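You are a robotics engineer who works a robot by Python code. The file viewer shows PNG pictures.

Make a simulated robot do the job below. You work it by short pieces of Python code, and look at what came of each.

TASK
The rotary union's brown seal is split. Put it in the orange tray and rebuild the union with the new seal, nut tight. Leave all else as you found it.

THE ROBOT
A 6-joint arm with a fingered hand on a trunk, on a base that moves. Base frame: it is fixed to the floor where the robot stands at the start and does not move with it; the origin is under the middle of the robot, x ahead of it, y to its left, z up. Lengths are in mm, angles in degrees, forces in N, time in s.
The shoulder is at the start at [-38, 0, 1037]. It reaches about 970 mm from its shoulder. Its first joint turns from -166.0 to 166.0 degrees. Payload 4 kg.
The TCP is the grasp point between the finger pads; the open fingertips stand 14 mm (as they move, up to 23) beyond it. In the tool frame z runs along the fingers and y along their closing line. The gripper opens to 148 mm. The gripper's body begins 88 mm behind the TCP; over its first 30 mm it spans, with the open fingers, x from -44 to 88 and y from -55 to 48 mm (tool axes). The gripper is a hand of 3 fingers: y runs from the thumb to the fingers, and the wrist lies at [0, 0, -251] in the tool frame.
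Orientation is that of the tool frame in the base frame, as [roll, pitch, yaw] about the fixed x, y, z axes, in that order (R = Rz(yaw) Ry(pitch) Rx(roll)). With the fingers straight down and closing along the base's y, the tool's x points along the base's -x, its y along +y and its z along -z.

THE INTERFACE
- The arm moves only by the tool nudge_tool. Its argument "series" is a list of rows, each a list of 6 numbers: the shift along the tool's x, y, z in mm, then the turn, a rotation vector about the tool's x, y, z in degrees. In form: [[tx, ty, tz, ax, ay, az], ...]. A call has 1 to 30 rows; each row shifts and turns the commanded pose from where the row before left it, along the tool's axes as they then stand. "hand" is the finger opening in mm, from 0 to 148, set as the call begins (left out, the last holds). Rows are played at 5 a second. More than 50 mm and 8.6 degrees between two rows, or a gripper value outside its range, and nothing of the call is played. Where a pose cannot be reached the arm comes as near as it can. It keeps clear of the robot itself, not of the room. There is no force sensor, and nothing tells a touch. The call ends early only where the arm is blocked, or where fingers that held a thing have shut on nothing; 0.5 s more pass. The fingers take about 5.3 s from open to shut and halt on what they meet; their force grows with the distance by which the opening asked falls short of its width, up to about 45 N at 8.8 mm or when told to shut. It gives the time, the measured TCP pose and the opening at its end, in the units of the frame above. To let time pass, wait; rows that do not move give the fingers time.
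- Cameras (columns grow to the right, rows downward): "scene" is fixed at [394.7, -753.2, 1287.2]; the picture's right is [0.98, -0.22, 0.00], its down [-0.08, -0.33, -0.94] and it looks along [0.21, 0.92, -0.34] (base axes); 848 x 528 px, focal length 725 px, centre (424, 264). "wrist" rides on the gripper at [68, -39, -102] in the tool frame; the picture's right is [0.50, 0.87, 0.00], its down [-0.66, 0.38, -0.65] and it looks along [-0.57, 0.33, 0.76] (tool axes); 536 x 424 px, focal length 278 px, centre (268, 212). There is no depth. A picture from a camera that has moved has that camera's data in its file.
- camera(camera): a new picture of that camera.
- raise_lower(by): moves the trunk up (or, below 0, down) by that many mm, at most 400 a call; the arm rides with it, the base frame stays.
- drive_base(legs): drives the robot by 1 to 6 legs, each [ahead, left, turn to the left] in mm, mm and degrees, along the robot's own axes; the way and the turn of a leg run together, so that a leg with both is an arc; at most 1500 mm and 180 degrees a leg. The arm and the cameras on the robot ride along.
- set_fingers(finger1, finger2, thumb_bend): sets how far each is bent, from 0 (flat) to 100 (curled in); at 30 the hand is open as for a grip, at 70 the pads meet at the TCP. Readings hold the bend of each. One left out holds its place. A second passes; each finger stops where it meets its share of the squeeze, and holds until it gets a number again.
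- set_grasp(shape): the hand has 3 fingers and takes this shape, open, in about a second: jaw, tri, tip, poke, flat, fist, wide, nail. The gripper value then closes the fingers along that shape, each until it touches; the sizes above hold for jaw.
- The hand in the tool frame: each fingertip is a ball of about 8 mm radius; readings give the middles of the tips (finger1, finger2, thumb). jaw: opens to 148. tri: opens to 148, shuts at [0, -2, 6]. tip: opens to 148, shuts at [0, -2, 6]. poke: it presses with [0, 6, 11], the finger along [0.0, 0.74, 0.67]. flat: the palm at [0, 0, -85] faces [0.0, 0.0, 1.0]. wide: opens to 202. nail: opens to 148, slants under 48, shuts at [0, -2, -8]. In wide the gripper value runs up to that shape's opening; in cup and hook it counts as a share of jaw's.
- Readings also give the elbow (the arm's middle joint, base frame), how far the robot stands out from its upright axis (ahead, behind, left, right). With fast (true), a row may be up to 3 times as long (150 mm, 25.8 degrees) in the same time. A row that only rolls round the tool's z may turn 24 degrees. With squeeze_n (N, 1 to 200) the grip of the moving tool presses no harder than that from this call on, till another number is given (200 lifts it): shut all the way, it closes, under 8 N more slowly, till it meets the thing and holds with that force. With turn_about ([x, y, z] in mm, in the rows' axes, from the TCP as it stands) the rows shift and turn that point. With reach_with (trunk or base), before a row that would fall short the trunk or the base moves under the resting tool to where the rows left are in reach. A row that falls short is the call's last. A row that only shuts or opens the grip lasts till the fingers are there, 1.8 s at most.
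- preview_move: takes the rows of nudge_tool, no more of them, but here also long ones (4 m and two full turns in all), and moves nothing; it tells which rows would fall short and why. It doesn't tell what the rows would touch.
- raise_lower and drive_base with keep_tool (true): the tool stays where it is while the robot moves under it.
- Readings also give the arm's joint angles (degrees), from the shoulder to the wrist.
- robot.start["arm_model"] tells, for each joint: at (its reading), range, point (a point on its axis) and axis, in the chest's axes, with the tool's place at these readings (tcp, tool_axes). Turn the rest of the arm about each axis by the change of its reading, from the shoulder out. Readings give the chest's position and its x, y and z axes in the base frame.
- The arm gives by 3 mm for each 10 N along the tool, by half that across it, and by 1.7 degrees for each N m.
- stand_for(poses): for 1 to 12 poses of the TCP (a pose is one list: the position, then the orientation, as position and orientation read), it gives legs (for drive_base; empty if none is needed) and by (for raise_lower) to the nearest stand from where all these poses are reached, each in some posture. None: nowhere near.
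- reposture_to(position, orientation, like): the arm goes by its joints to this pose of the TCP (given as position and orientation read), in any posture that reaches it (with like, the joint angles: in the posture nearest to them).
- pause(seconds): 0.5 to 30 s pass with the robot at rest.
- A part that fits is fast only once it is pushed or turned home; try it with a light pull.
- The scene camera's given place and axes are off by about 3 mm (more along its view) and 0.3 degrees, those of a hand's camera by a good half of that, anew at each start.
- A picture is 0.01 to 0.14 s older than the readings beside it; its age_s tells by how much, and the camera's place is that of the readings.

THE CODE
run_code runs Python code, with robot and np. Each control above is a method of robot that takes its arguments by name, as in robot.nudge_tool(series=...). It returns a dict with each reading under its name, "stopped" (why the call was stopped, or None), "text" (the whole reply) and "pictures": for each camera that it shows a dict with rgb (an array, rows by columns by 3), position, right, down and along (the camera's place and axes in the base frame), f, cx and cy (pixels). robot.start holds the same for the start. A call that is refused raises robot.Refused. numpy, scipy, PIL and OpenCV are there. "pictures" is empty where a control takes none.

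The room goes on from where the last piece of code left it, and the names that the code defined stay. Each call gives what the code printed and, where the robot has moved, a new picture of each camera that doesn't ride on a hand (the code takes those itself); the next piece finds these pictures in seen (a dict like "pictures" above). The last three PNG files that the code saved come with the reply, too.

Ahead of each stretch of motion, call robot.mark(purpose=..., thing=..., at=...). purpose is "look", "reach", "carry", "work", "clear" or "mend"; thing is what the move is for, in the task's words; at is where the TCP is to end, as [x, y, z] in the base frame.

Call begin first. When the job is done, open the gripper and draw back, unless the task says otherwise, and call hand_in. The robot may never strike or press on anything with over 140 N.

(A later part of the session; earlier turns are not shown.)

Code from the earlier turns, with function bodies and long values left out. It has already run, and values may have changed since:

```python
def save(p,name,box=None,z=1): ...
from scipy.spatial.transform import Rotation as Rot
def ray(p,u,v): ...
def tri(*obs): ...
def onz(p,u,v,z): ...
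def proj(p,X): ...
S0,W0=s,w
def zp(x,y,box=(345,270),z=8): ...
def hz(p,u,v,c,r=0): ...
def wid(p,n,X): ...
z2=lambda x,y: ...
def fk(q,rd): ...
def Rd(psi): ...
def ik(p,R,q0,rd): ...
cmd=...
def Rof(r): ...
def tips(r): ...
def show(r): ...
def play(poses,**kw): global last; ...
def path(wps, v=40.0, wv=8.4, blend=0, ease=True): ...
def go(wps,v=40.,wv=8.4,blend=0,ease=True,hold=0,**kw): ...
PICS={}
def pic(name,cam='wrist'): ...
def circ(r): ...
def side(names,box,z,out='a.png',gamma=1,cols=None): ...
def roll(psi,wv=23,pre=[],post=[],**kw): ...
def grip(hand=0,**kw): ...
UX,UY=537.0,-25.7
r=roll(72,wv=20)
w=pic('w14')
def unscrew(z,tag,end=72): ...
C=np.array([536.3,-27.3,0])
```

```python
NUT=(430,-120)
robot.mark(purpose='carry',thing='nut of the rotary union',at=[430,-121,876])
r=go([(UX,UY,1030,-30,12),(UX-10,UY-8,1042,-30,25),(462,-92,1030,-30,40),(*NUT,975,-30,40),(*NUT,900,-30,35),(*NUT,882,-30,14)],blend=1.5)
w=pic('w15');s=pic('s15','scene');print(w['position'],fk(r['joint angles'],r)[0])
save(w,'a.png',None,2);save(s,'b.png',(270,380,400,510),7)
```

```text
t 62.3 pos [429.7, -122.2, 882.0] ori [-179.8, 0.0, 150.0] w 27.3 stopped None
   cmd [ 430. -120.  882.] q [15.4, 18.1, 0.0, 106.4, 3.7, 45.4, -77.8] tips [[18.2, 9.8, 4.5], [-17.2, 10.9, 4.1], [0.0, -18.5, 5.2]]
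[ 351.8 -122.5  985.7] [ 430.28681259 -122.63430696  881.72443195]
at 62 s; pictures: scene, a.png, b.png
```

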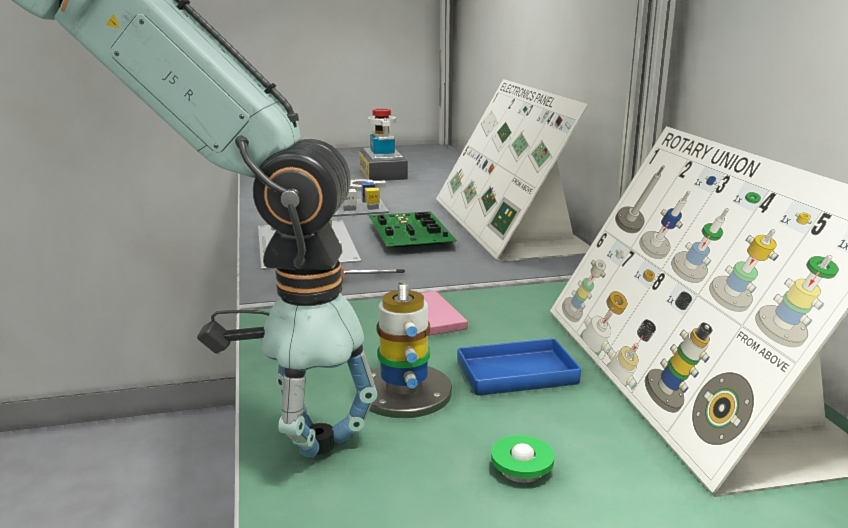

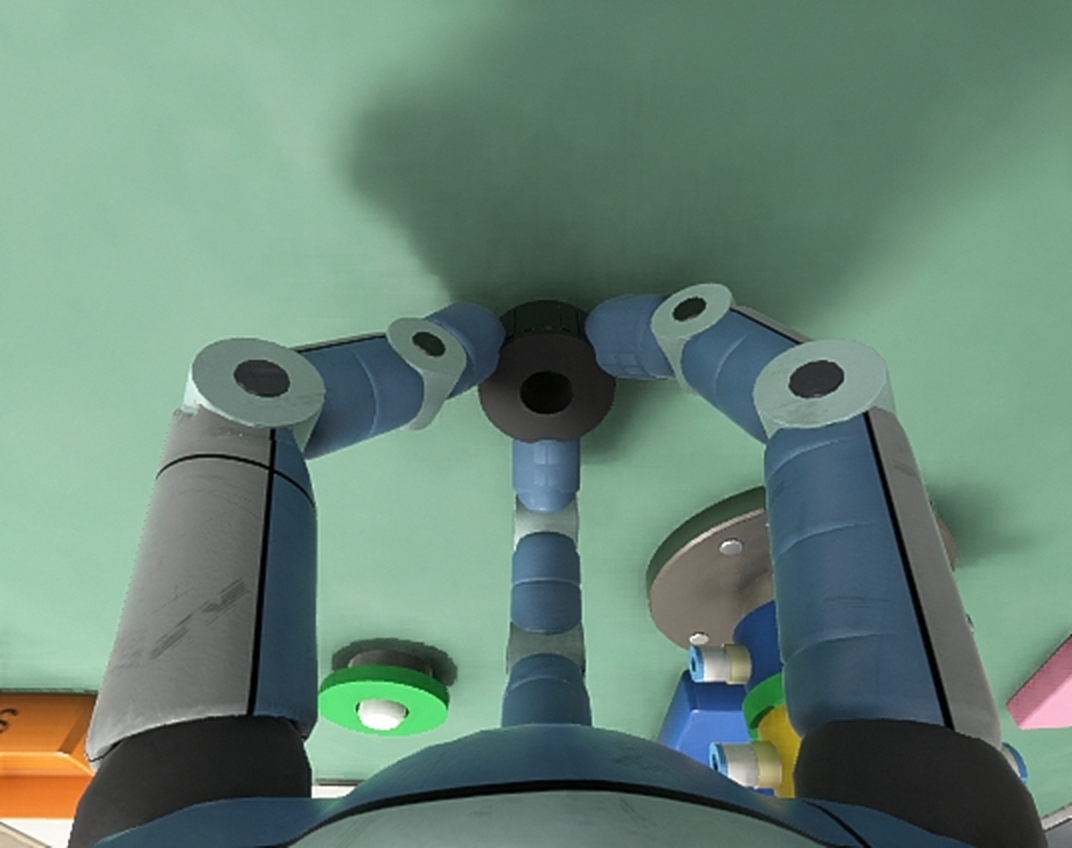

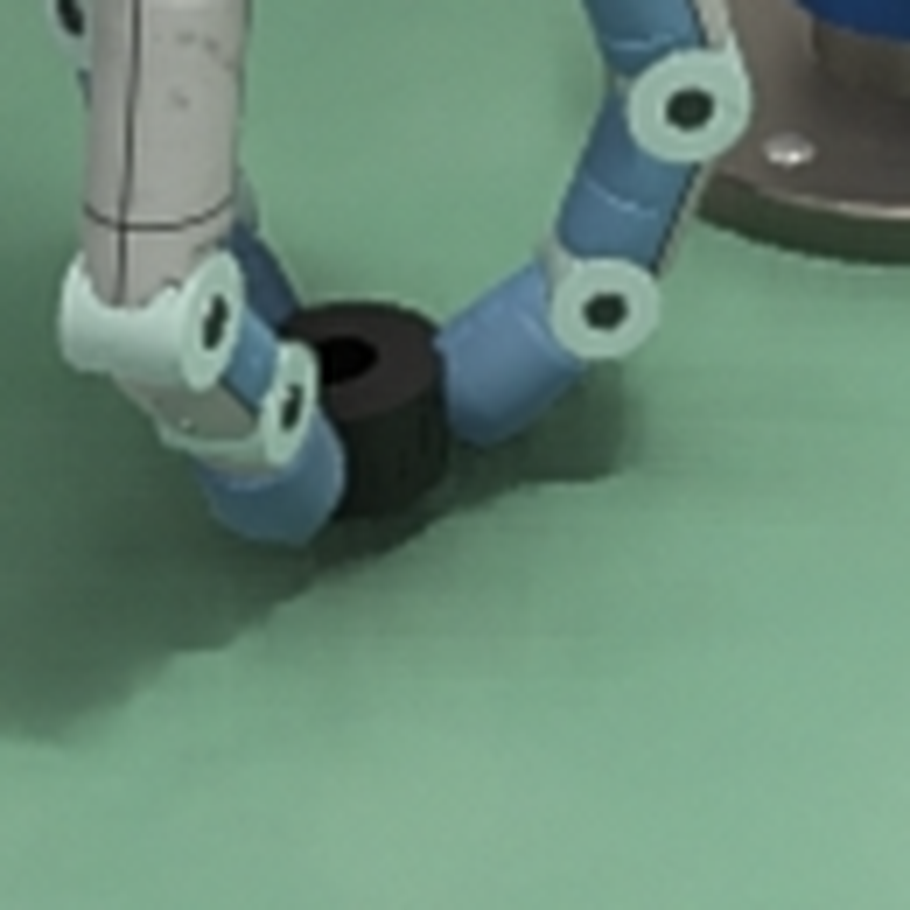

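```python
r=go([(*NUT,875,-30)],v=4)
w=pic('w16');s=pic('s16','scene');print(w['position'],fk(r['joint angles'],r)[0])
side(['w15','w16'],(208,120,338,245),6,gamma=.6);side(['s15','s16'],(275,400,375,490),7,'b.png',gamma=.6)
save(s,'c.png',(365,270,445,370),10)
```

```text
t 63.4 pos [428.8, -121.7, 876.3] ori [-179.8, 0.0, 150.0] w 27.3 stopped None
   cmd [ 430. -120.  875.] q [15.3, 18.6, 0.0, 106.7, 3.7, 44.6, -77.7] tips [[18.2, 9.8, 4.5], [-16.8, 10.5, 3.7], [0.0, -18.5, 5.2]]
[ 351.2 -123.   978.7] [ 430.06416676 -122.11357302  876.0575443 ]
at 63 s; pictures: scene, a.png, b.png, c.png
```

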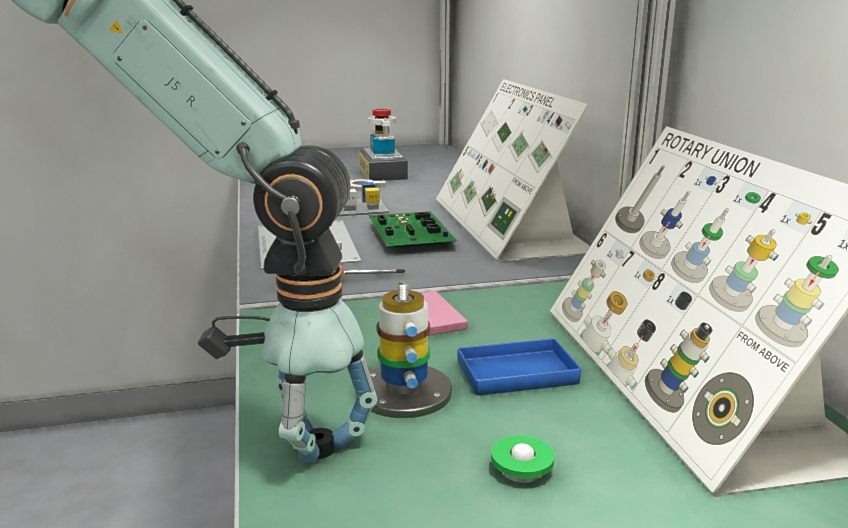

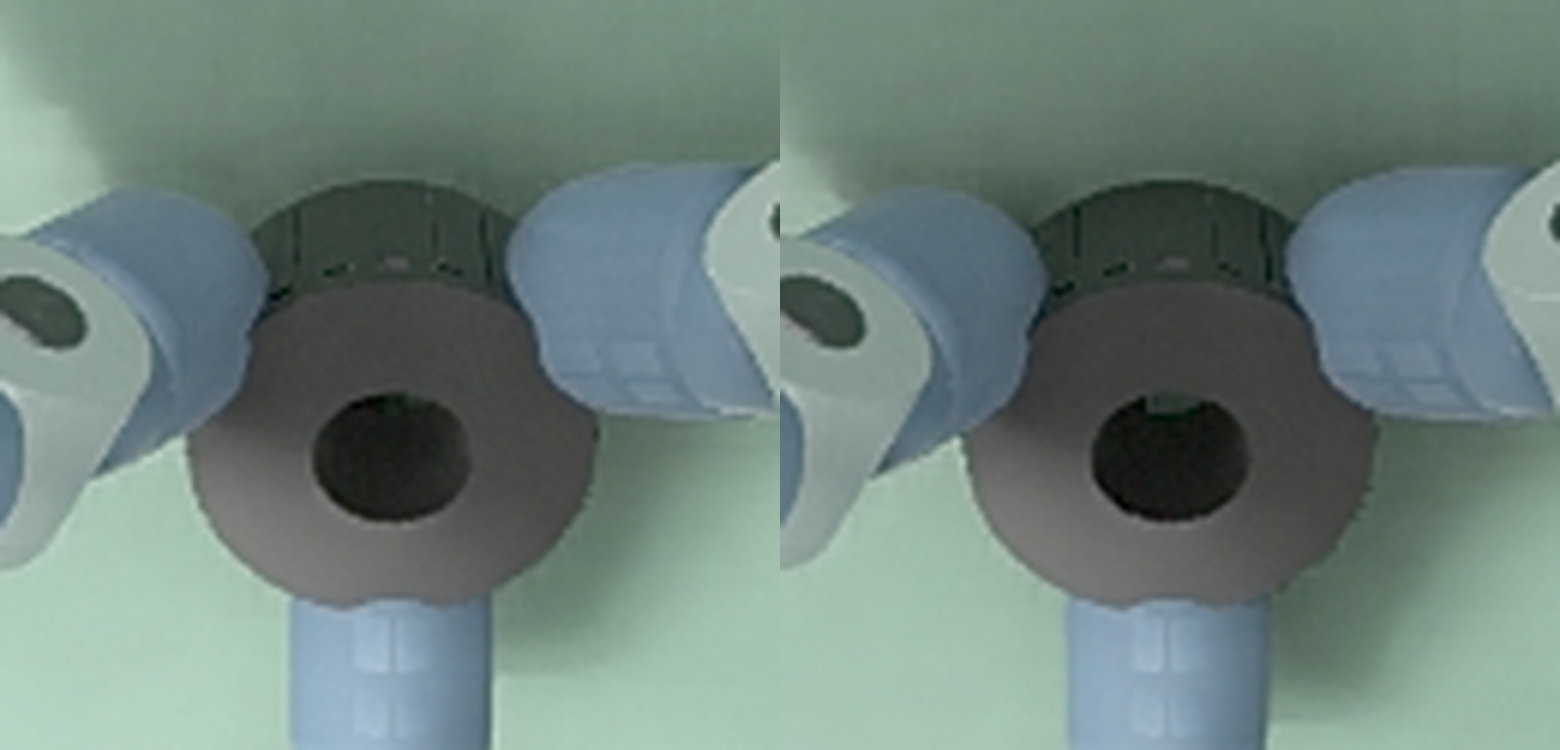

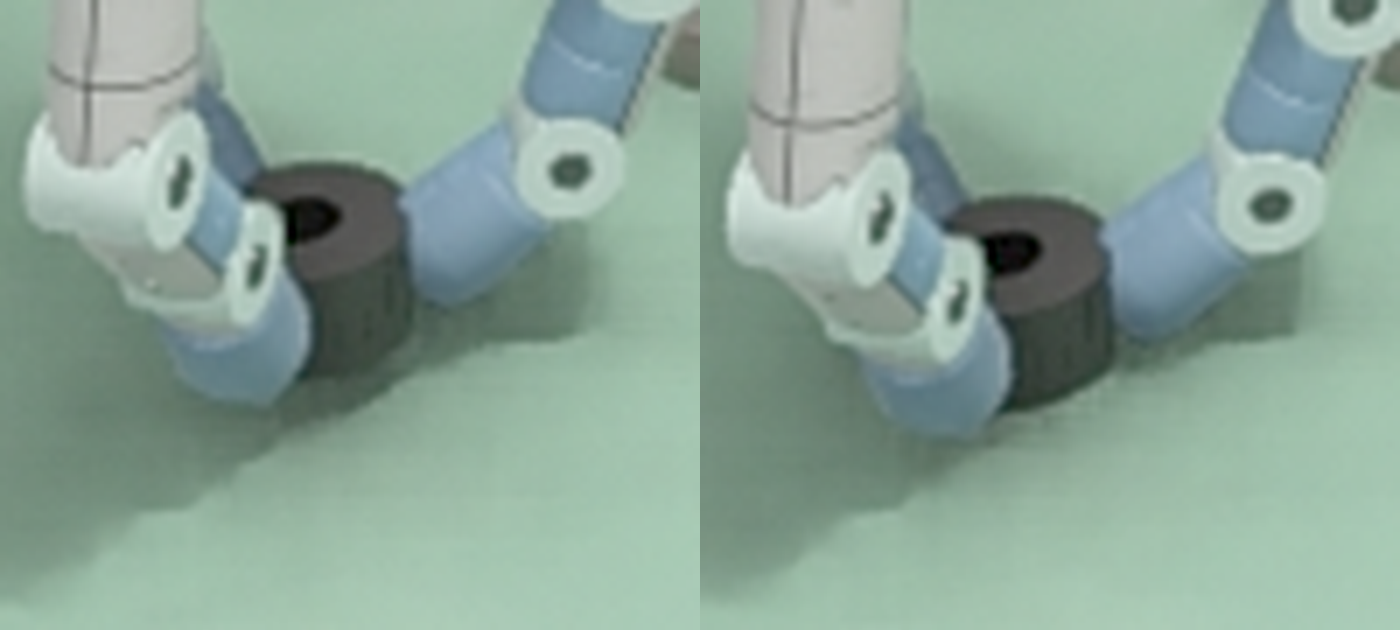

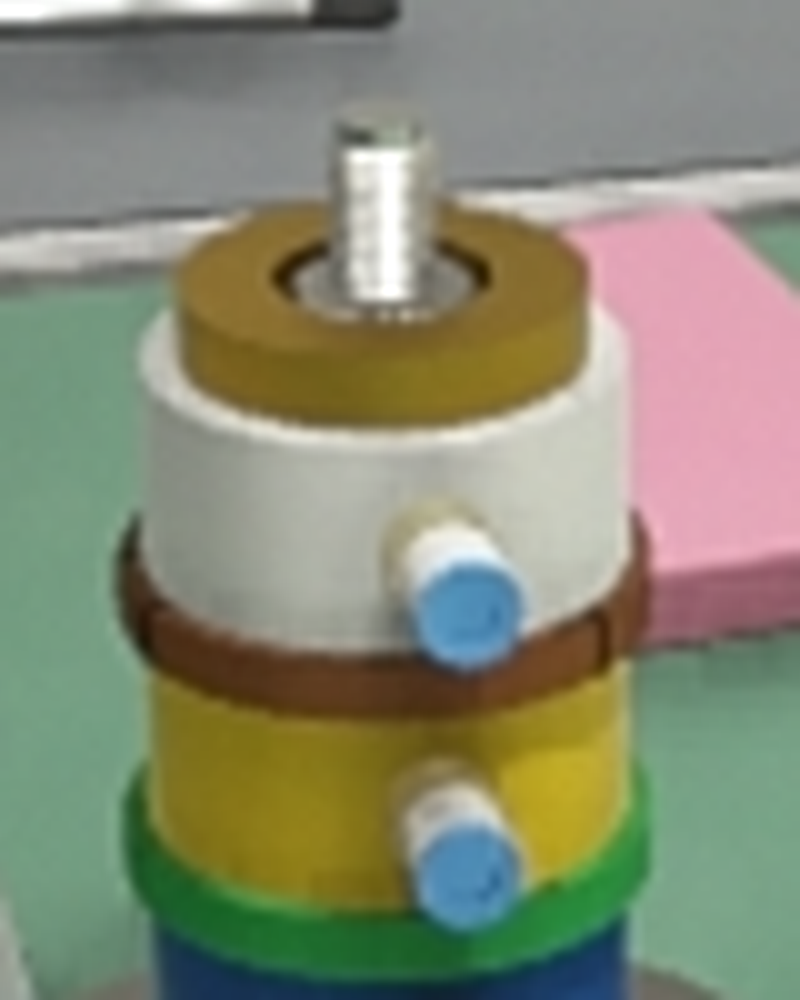

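```python
robot.mark(purpose='clear',thing='nut of the rotary union',at=[430,-121,900])
r=go([(*NUT,876.5,-30,1)],hand=44,ease=False,hold=1)
w=pic('w17')
robot.mark(purpose='reach',thing='white housing with brass washer',at=[536.5,-27.3,972])
r=go([(*NUT,900,-30,20),(*NUT,985,-30,45),(455,-98,1035,-30,45),(UX-10,UY-8,1042,-30,45),(UX,UY,1025,-30,25),(UX,UY,971.3,-30,20)],blend=1.5,hand=72)
w=pic('w18');s=pic('s18','scene');print(w['position'],fk(r['joint angles'],r)[0])
save(w,'a.png',(140,60,400,290),4);save(s,'b.png',(290,240,470,470),5)
```

```text
t 65.0 pos [428.4, -121.5, 876.8] ori [-179.8, 0.0, 150.0] w 44.7 stopped None
   cmd [ 430.  -120.   876.5] q [15.3, 18.5, 0.0, 106.8, 3.7, 44.6, -77.7] tips [[25.6, 15.0, 5.8], [-24.9, 14.7, 6.4], [0.4, -29.8, 6.5]]
t 67.8 pos [537.9, -25.7, 973.0] ori [-179.8, 0.0, 150.0] w 72.0 stopped None
   cmd [537.  -25.7 971.3] q [2.8, 24.0, 0.0, 78.7, 0.4, 66.8, -62.9] tips [[37.6, 21.6, 5.1], [-38.9, 21.8, 6.5], [-0.3, -43.5, 6.3]]
[ 458.8  -27.  1074.7] [538.17912006 -26.80998265 971.52405698]
at 68 s; pictures: scene, a.png, b.png
```

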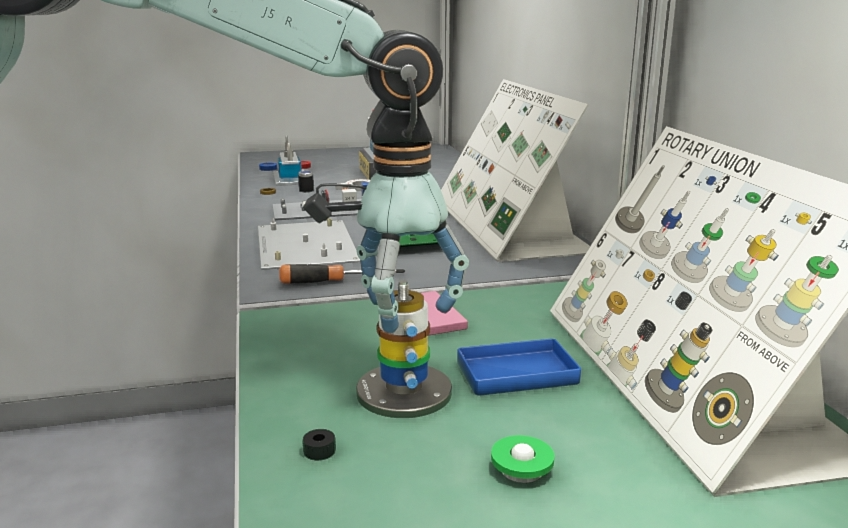

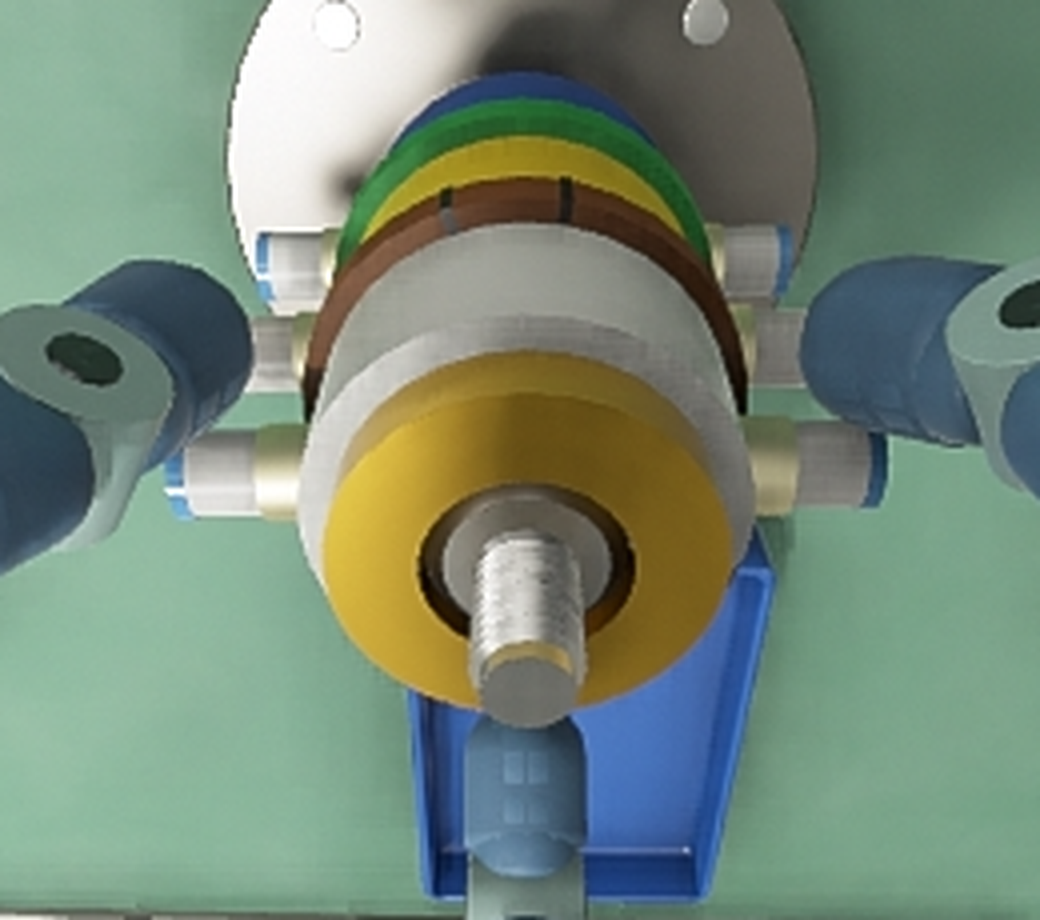

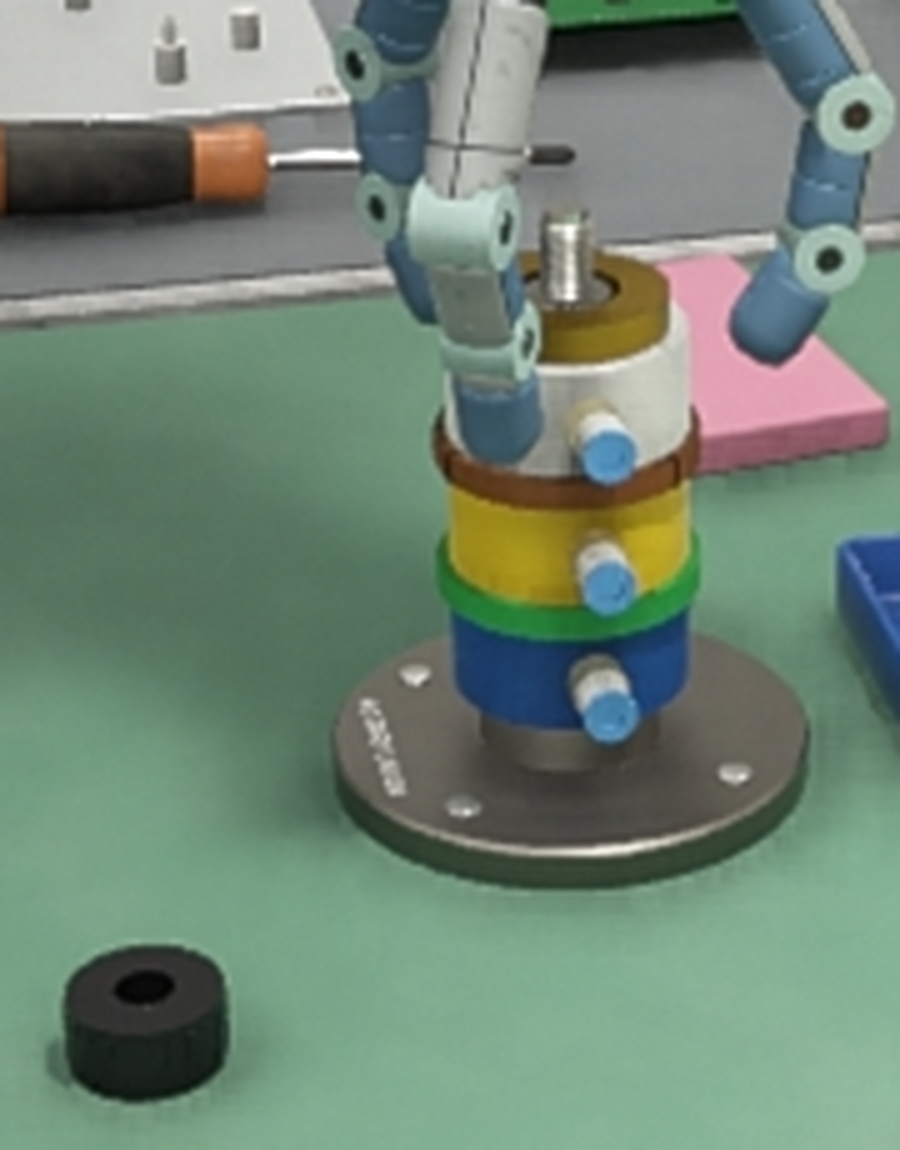

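```python
UX=536.5
r=play([((UX,UY,970.8),cmd['R'])]+[((UX,UY,970.8),cmd['R'])]*5,hand=0,squeeze_n=20)
print(circ(r));w=pic('w19');print(w['position'],fk(r['joint angles'],r)[0])
WH=(440,75)
robot.mark(purpose='carry',thing='white housing with brass washer',at=[440,74,888])
r=go([(UX,UY,993,-30)],v=7)
w=pic('w20');s=pic('s20','scene');print(circ(r),w['position'],fk(r['joint angles'],r)[0])
side(['w19','w20'],(170,90,375,280),4);save(s,'b.png',(330,220,480,420),5)
```

```text
t 70.3 pos [537.6, -27.0, 970.0] ori [-179.8, 0.0, 150.0] w 50.4 stopped None
   cmd [536.5 -25.7 970.8] q [2.9, 24.0, 0.0, 78.9, 0.4, 66.7, -62.9] tips [[29.1, 16.9, 4.7], [-26.9, 15.7, 5.0], [0.3, -31.8, 4.9]]
(array([536.5, -26. ]), np.float64(48.4), array([965.2, 964.9, 965.2]))
[ 459.6  -26.2 1073.9] [537.43932311 -27.68654732 970.37599984]
t 71.7 pos [536.6, -26.7, 993.3] ori [-179.9, 0.1, 150.0] w 50.3 stopped None
   cmd [536.5 -25.7 993. ] q [2.8, 22.9, 0.0, 77.0, 0.4, 69.6, -62.9] tips [[27.5, 16.1, 5.3], [-27.1, 15.2, 4.9], [0.3, -31.8, 4.9]]
(array([536.1, -26.7]), np.float64(47.2), array([987.9, 988.4, 988.5])) [ 458.4  -26.1 1094.5] [537.30531651 -26.54388996 992.45262915]
at 72 s; pictures: scene, a.png, b.png
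```

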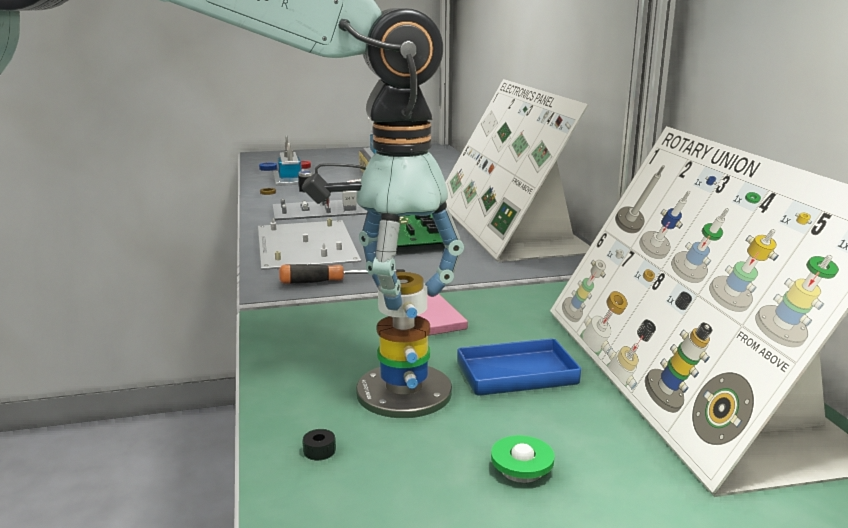

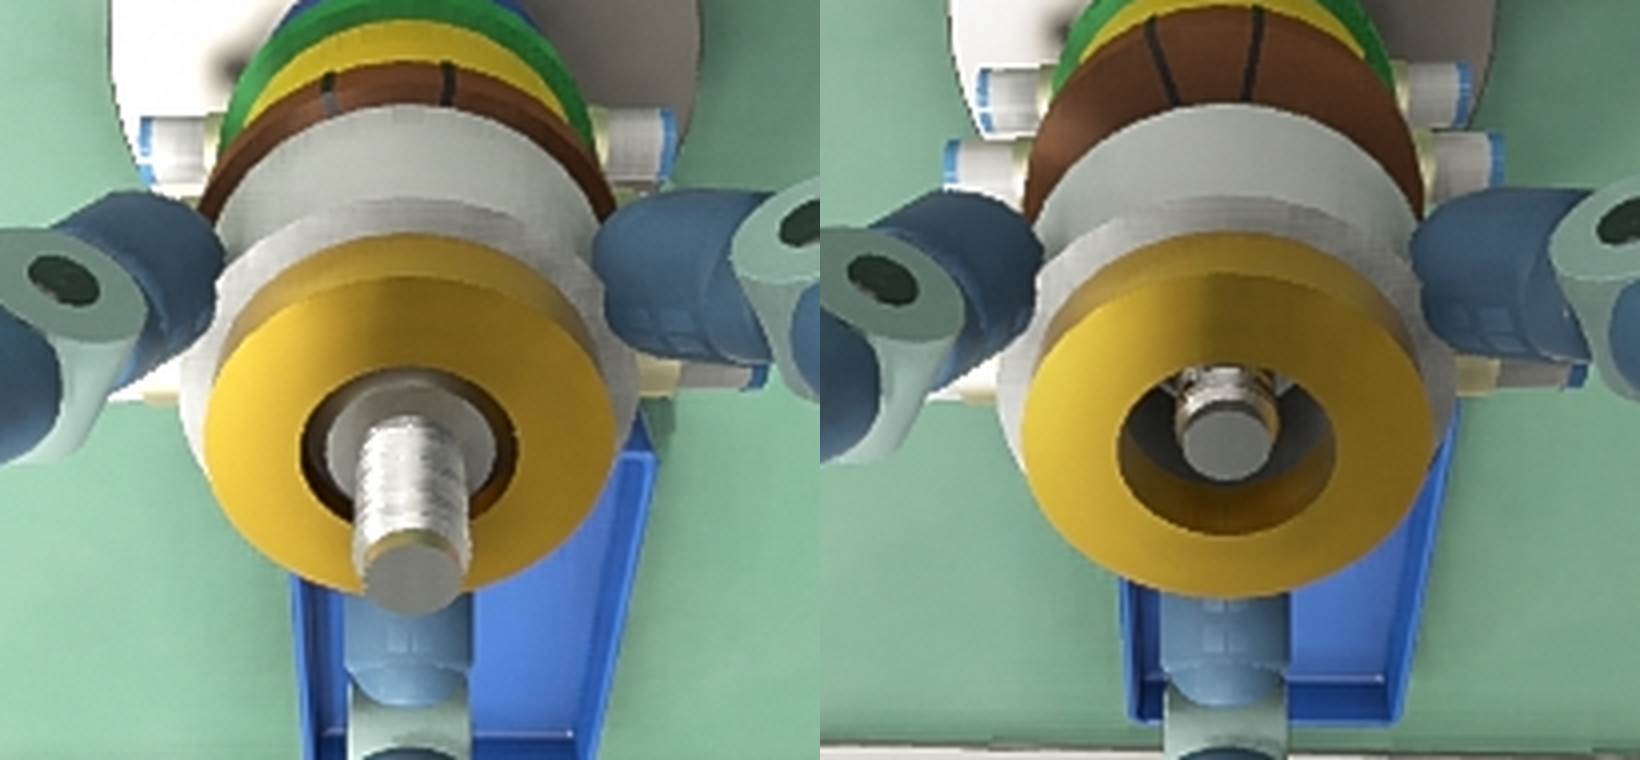

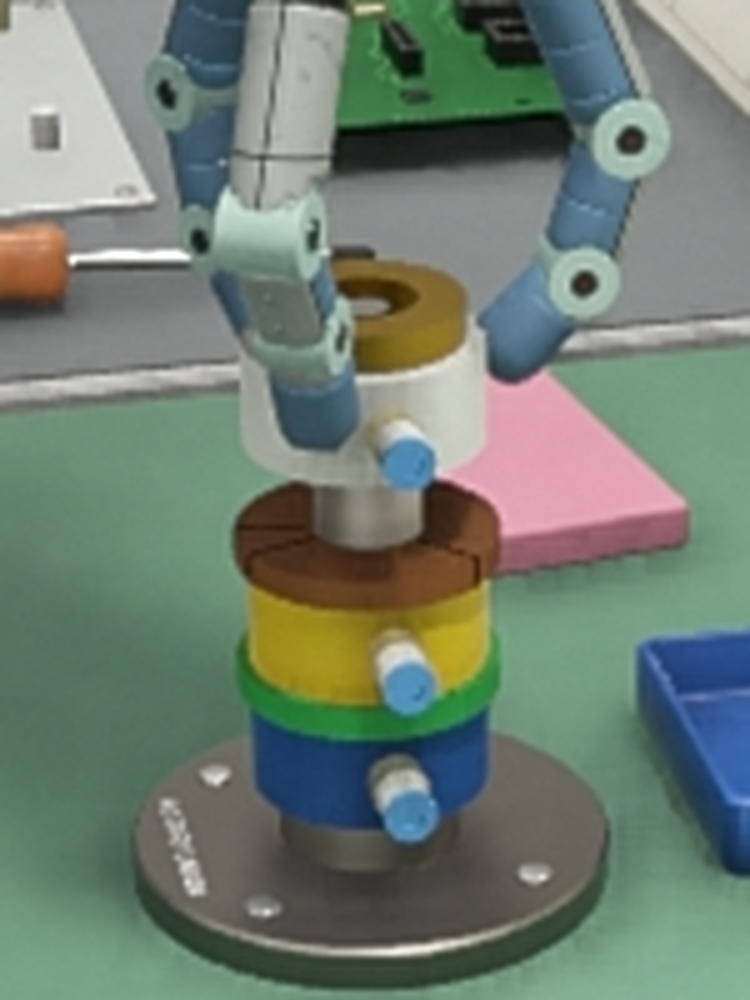

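```python
def Rt(psi,th,az):
    # tool leaned by th so that it points outward along azimuth az
    ax=np.array([np.sin(np.radians(az)),-np.cos(np.radians(az)),0])
    return Rot.from_rotvec(ax*np.radians(th)).as_matrix()@Rd(psi)
print(Rt(-60,30,-30)[:,2])
for th in (25,30,35,40,45,50):
    t=play([([537,-26,1040],Rd(-30)),([600,-300,980],Rt(-60,th,-30)),([680,-392,925],Rt(-60,th,-30)),([688,-398,895],Rt(-60,th,-30))],preview=True)['text']
    print(th,t.split('\n')[0],ik(np.array([688,-398,895.]),Rt(-60,th,-30),[30,50,0,40,0,60,-60],last))
for P in [(618,-194,882),(618,-194,950),(610,-180,1040),(640,-194,882)]:
    print(P,play([([537,-26,1040],Rd(-30)),(P,Rd(-30))],preview=True)['text'].split('\n')[0])
```

```text
[ 0.4330127 -0.25      -0.8660254]
25 would fall short: row 4 (row 4: the arm is stretched; short by 19.0 mm and 0.0 degrees; the last pose is in reach with the trunk moved by 50.0 mm; with reach_with the robot looks for a place from which the rows are in reach) (array([ 29.6,  68.2,   0. ,  12.1,   4.8,  65.4, -59. ]), np.float64(1.938))
30 every row is in reach (array([ 29.5,  56.5,  -0. ,  37.9,   5.5,  46.5, -60.4]), np.float64(0.0))
35 every row is in reach (array([ 29.4,  51.8,   0. ,  49.3,   6.4,  34.8, -61.4]), np.float64(0.0))
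40 every row is in reach (array([ 29.3,  48.9,   0. ,  57.5,   7.7,  24.5, -62.8]), np.float64(0.0))
45 every row is in reach (array([ 29.1,  46.9,   0. ,  64.1,  10.5,  15. , -65.6]), np.float64(0.0))
50 would fall short: row 2 (row 2: the arm can't take that pose from this posture; short by 6.0 mm and 1.0 degrees; another posture of the arm reaches the last pose; with reach_with the robot looks for a place from which the rows are in reach) (array([ 28.9,  45.8,  -0. ,  69.4,  21.1,   5.9, -76.2]), np.float64(0.0))
(618, -194, 882) every row is in reach
(618, -194, 950) every row is in reach
(610, -180, 1040) every row is in reach
(640, -194, 882) every row is in reach
at 72 s; pictures: scene
```

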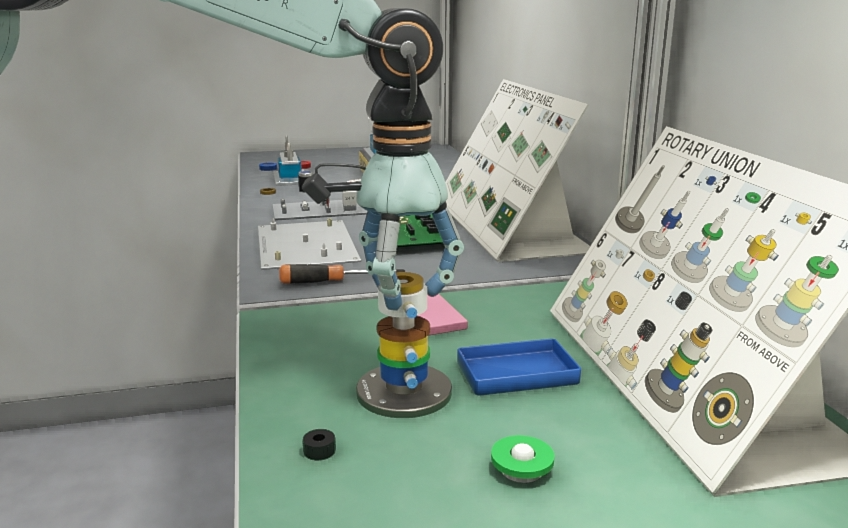

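```python
r=go([(UX,UY,1008,-30,9),(UX,UY,1038,-30,16),(UX-12,UY+12,1046,-30,22),(462,52,1038,-30,28),(*WH,990,-30,28),(*WH,905,-30,26),(*WH,891,-30,10),(*WH,885.5,-30,3.5)],blend=2)
w=pic('w21');s=pic('s21','scene');print(circ(r),w['position'],fk(r['joint angles'],r)[0])
side(['w20','w21'],(170,90,375,280),4);save(s,'b.png',(260,280,380,390),7)
```

```text
t 75.5 pos [439.9, 74.1, 886.5] ori [-179.9, 0.1, 150.0] w 50.2 stopped None
   cmd [440.   75.  885.5] q [-9.4, 17.5, 0.0, 106.1, -2.6, 46.1, -48.9] tips [[27.5, 16.1, 5.3], [-26.5, 14.7, 4.9], [0.3, -31.8, 4.9]]
(array([438.9,  74.1]), np.float64(46.7), array([881.1, 881.6, 881.7])) [362.1  73.7 989. ] [440.76698202  73.8396064  886.28193976]
at 76 s; pictures: scene, a.png, b.png
```

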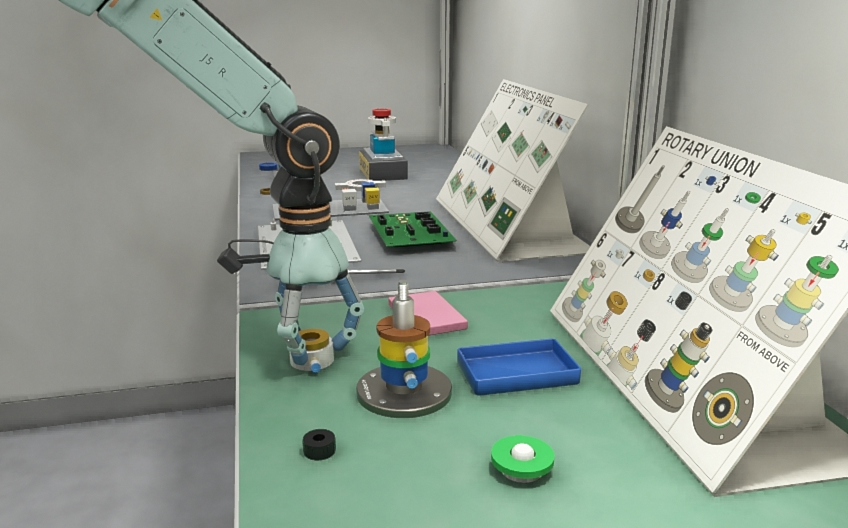

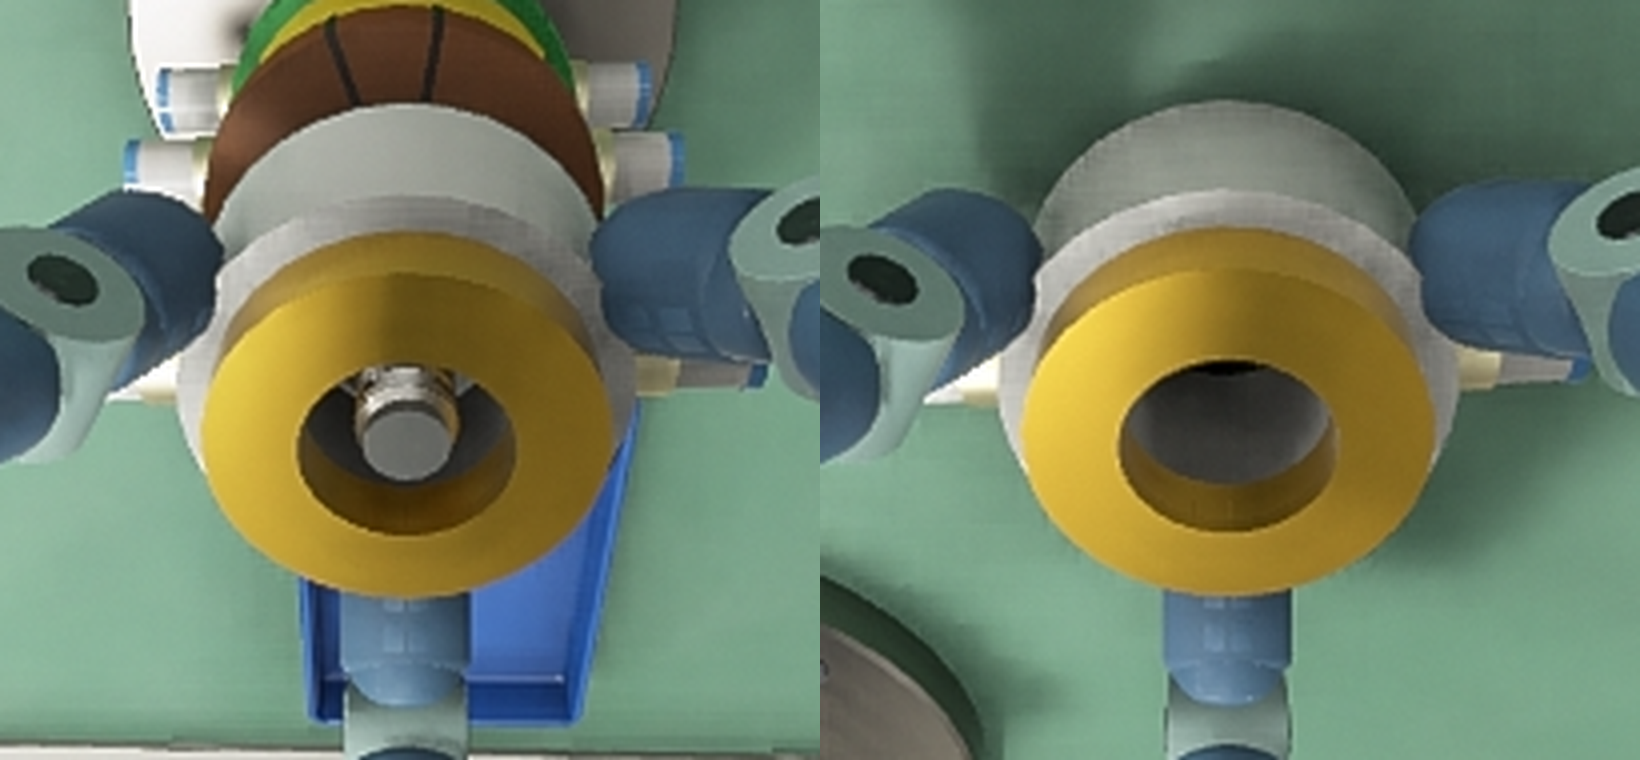

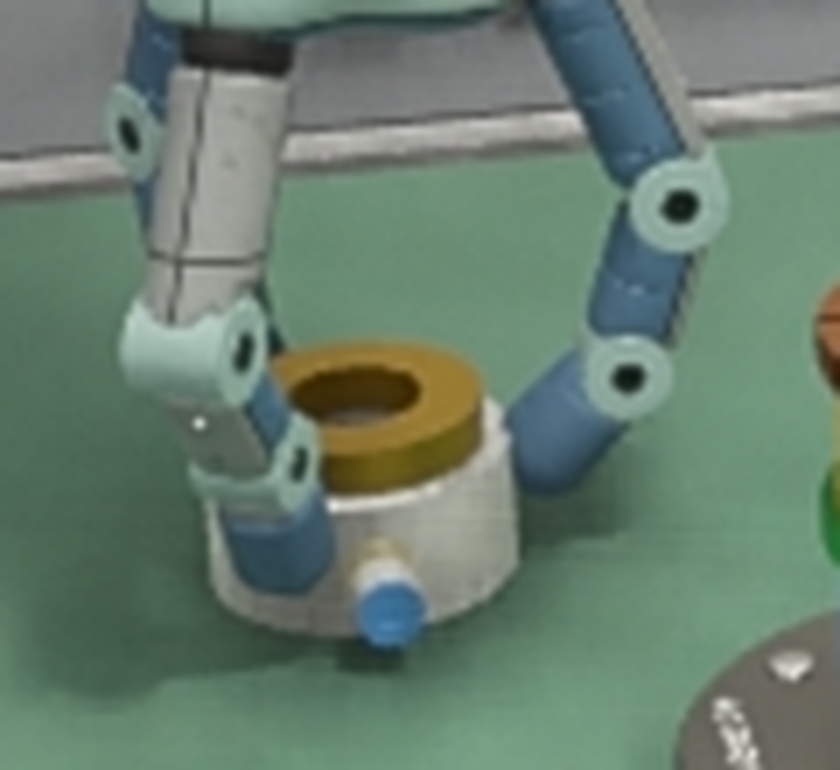

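```python
robot.mark(purpose='clear',thing='white housing with brass washer',at=[440,74,920])
r=grip(hand=68)
w=pic('w22')
robot.mark(purpose='reach',thing='brown seal',at=[536.5,-27.2,950])
r=go([(*WH,915,-30,20),(*WH,985,-30,45),(462,52,1035,-30,45),(UX-9,UY+9,1042,-30,45),(UX,UY,1025,-30,25),(UX,UY,965,-30,28),(UX,UY,949.5,-30,12)],blend=1.5,hand=76)
w=pic('w23');s=pic('s23','scene');print(w['position'],fk(r['joint angles'],r)[0])
save(w,'a.png',(140,60,400,310),4);save(s,'b.png',(280,240,480,420),5)
side(['w21','w22'],(170,90,375,280),4,'c.png')
```

```text
t 76.6 pos [439.9, 74.2, 886.6] ori [-180.0, 0.1, 150.0] w 68.4 stopped None
   cmd [440.   75.  885.5] q [-9.4, 17.5, 0.0, 106.1, -2.6, 46.1, -48.9] tips [[35.4, 20.7, 6.2], [-35.8, 21.1, 6.5], [0.3, -42.0, 6.1]]
t 79.6 pos [536.4, -28.3, 950.4] ori [-179.9, 0.1, 150.0] w 75.8 stopped None
   cmd [536.5 -25.7 949.5] q [3.0, 25.0, 0.0, 80.8, 0.4, 63.8, -63.1] tips [[39.9, 23.0, 6.2], [-39.6, 22.9, 5.6], [0.5, -45.8, 5.0]]
[ 457.4  -28.3 1052.6] [536.62956137 -29.00120977 949.47402265]
at 80 s; pictures: scene, a.png, b.png, c.png
```

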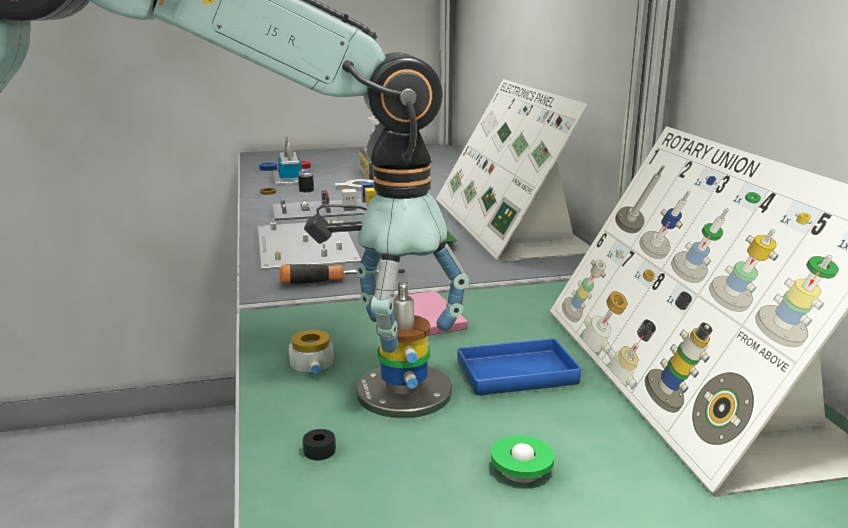

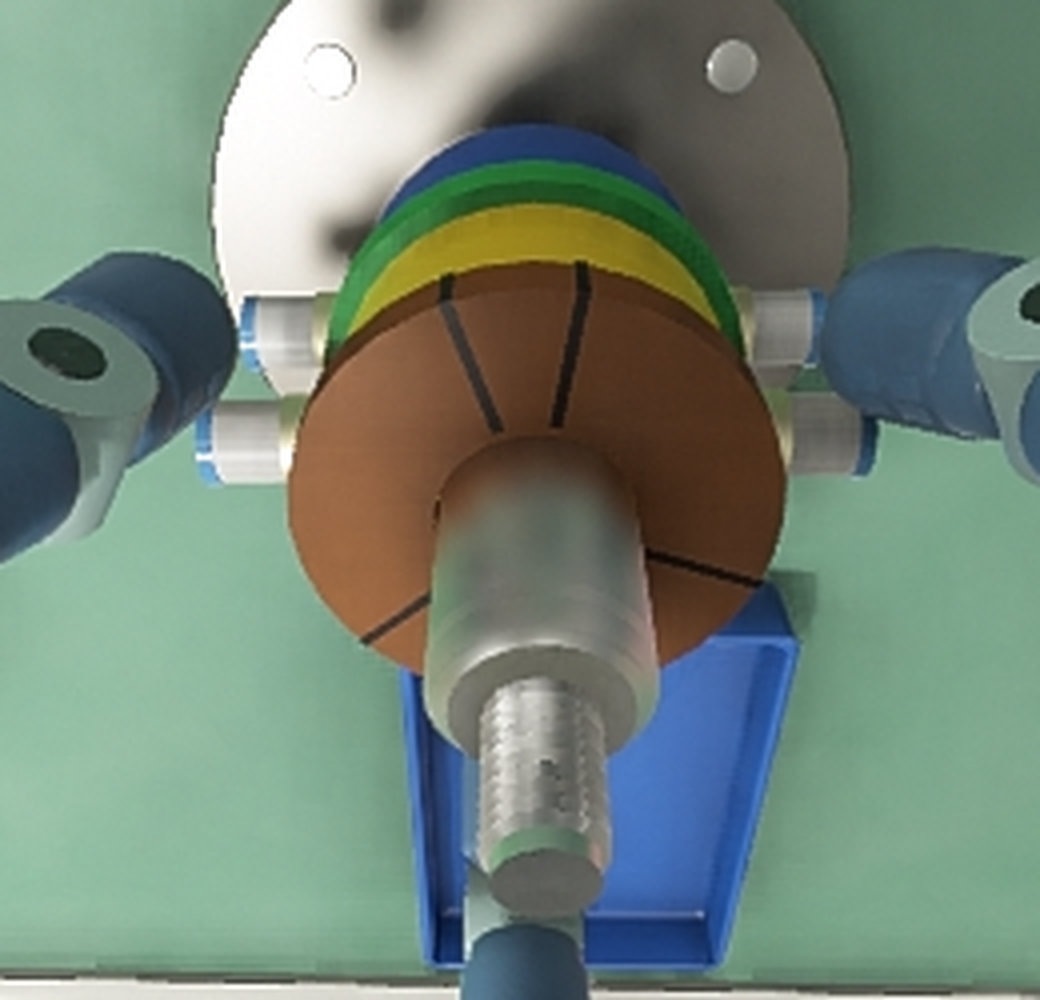

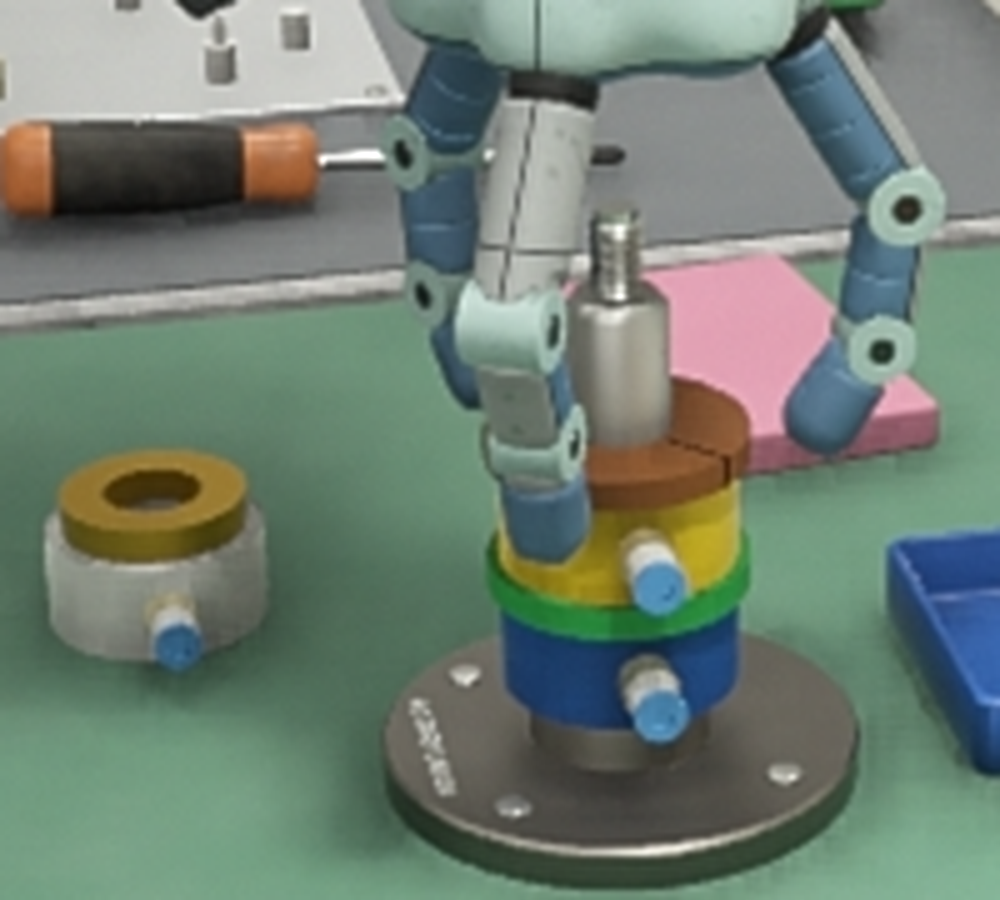

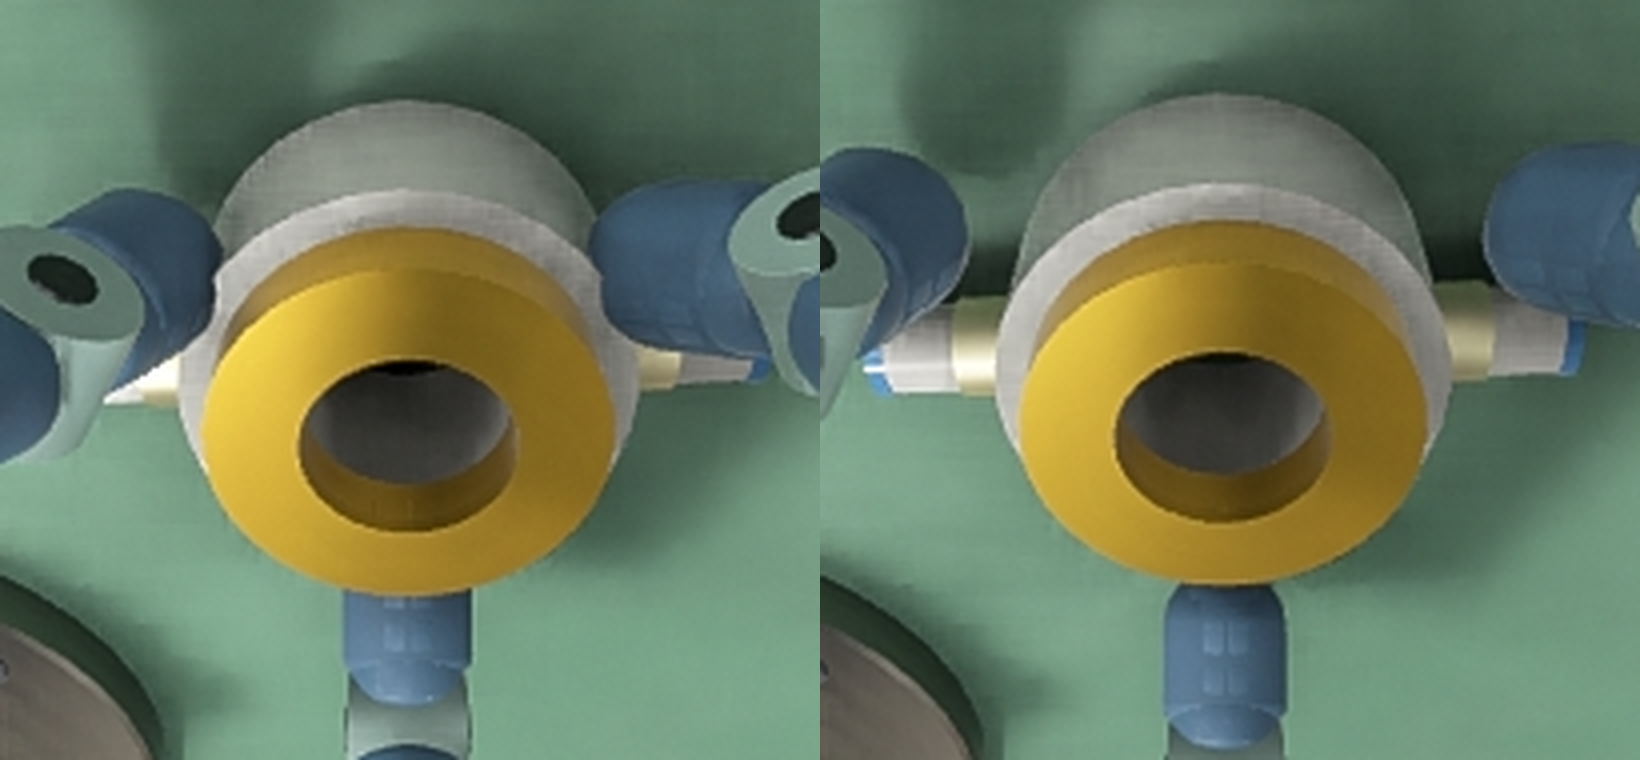

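```python
r=play([((UX+.2,-24.9,950.0),cmd['R'])]*6,hand=0,squeeze_n=10)
print(circ(r));w=pic('w24');print(w['position'],fk(r['joint angles'],r)[0])
robot.mark(purpose='carry',thing='brown seal',at=[688,-398,893])
r=go([(UX+.2,-25.3,972,-30)],v=7)
w=pic('w25');s=pic('s25','scene');print(circ(r),w['position'],fk(r['joint angles'],r)[0])
side(['w24','w25'],(170,90,375,300),4);save(s,'b.png',(330,220,480,420),5)
```

```text
t 82.0 pos [537.0, -27.5, 951.3] ori [-179.9, 0.1, 150.0] w 56.2 stopped None
   cmd [536.7 -24.9 950. ] q [2.8, 24.9, 0.0, 80.7, 0.4, 63.9, -62.9] tips [[31.1, 16.3, 5.5], [-29.2, 18.1, 5.8], [0.5, -36.1, 4.5]]
(array([536.2, -28.1]), np.float64(54.4), array([945.7, 945.5, 946.9]))
[ 458.7  -28.  1052.8] [537.08556431 -26.97781765 950.96862224]
t 83.3 pos [535.9, -27.6, 972.4] ori [-179.9, 0.1, 150.0] w 56.2 stopped None
   cmd [536.7 -25.3 972. ] q [2.8, 23.9, 0.0, 78.9, 0.4, 66.7, -62.9] tips [[31.1, 16.3, 5.5], [-30.8, 17.0, 4.6], [0.3, -35.8, 6.4]]
(array([535.7, -28. ]), np.float64(54.7), array([966.8, 967.8, 966.1])) [ 459.1  -26.9 1075.2] [537.50116504 -26.78001085 971.36857001]
at 83 s; pictures: scene, a.png, b.png
```

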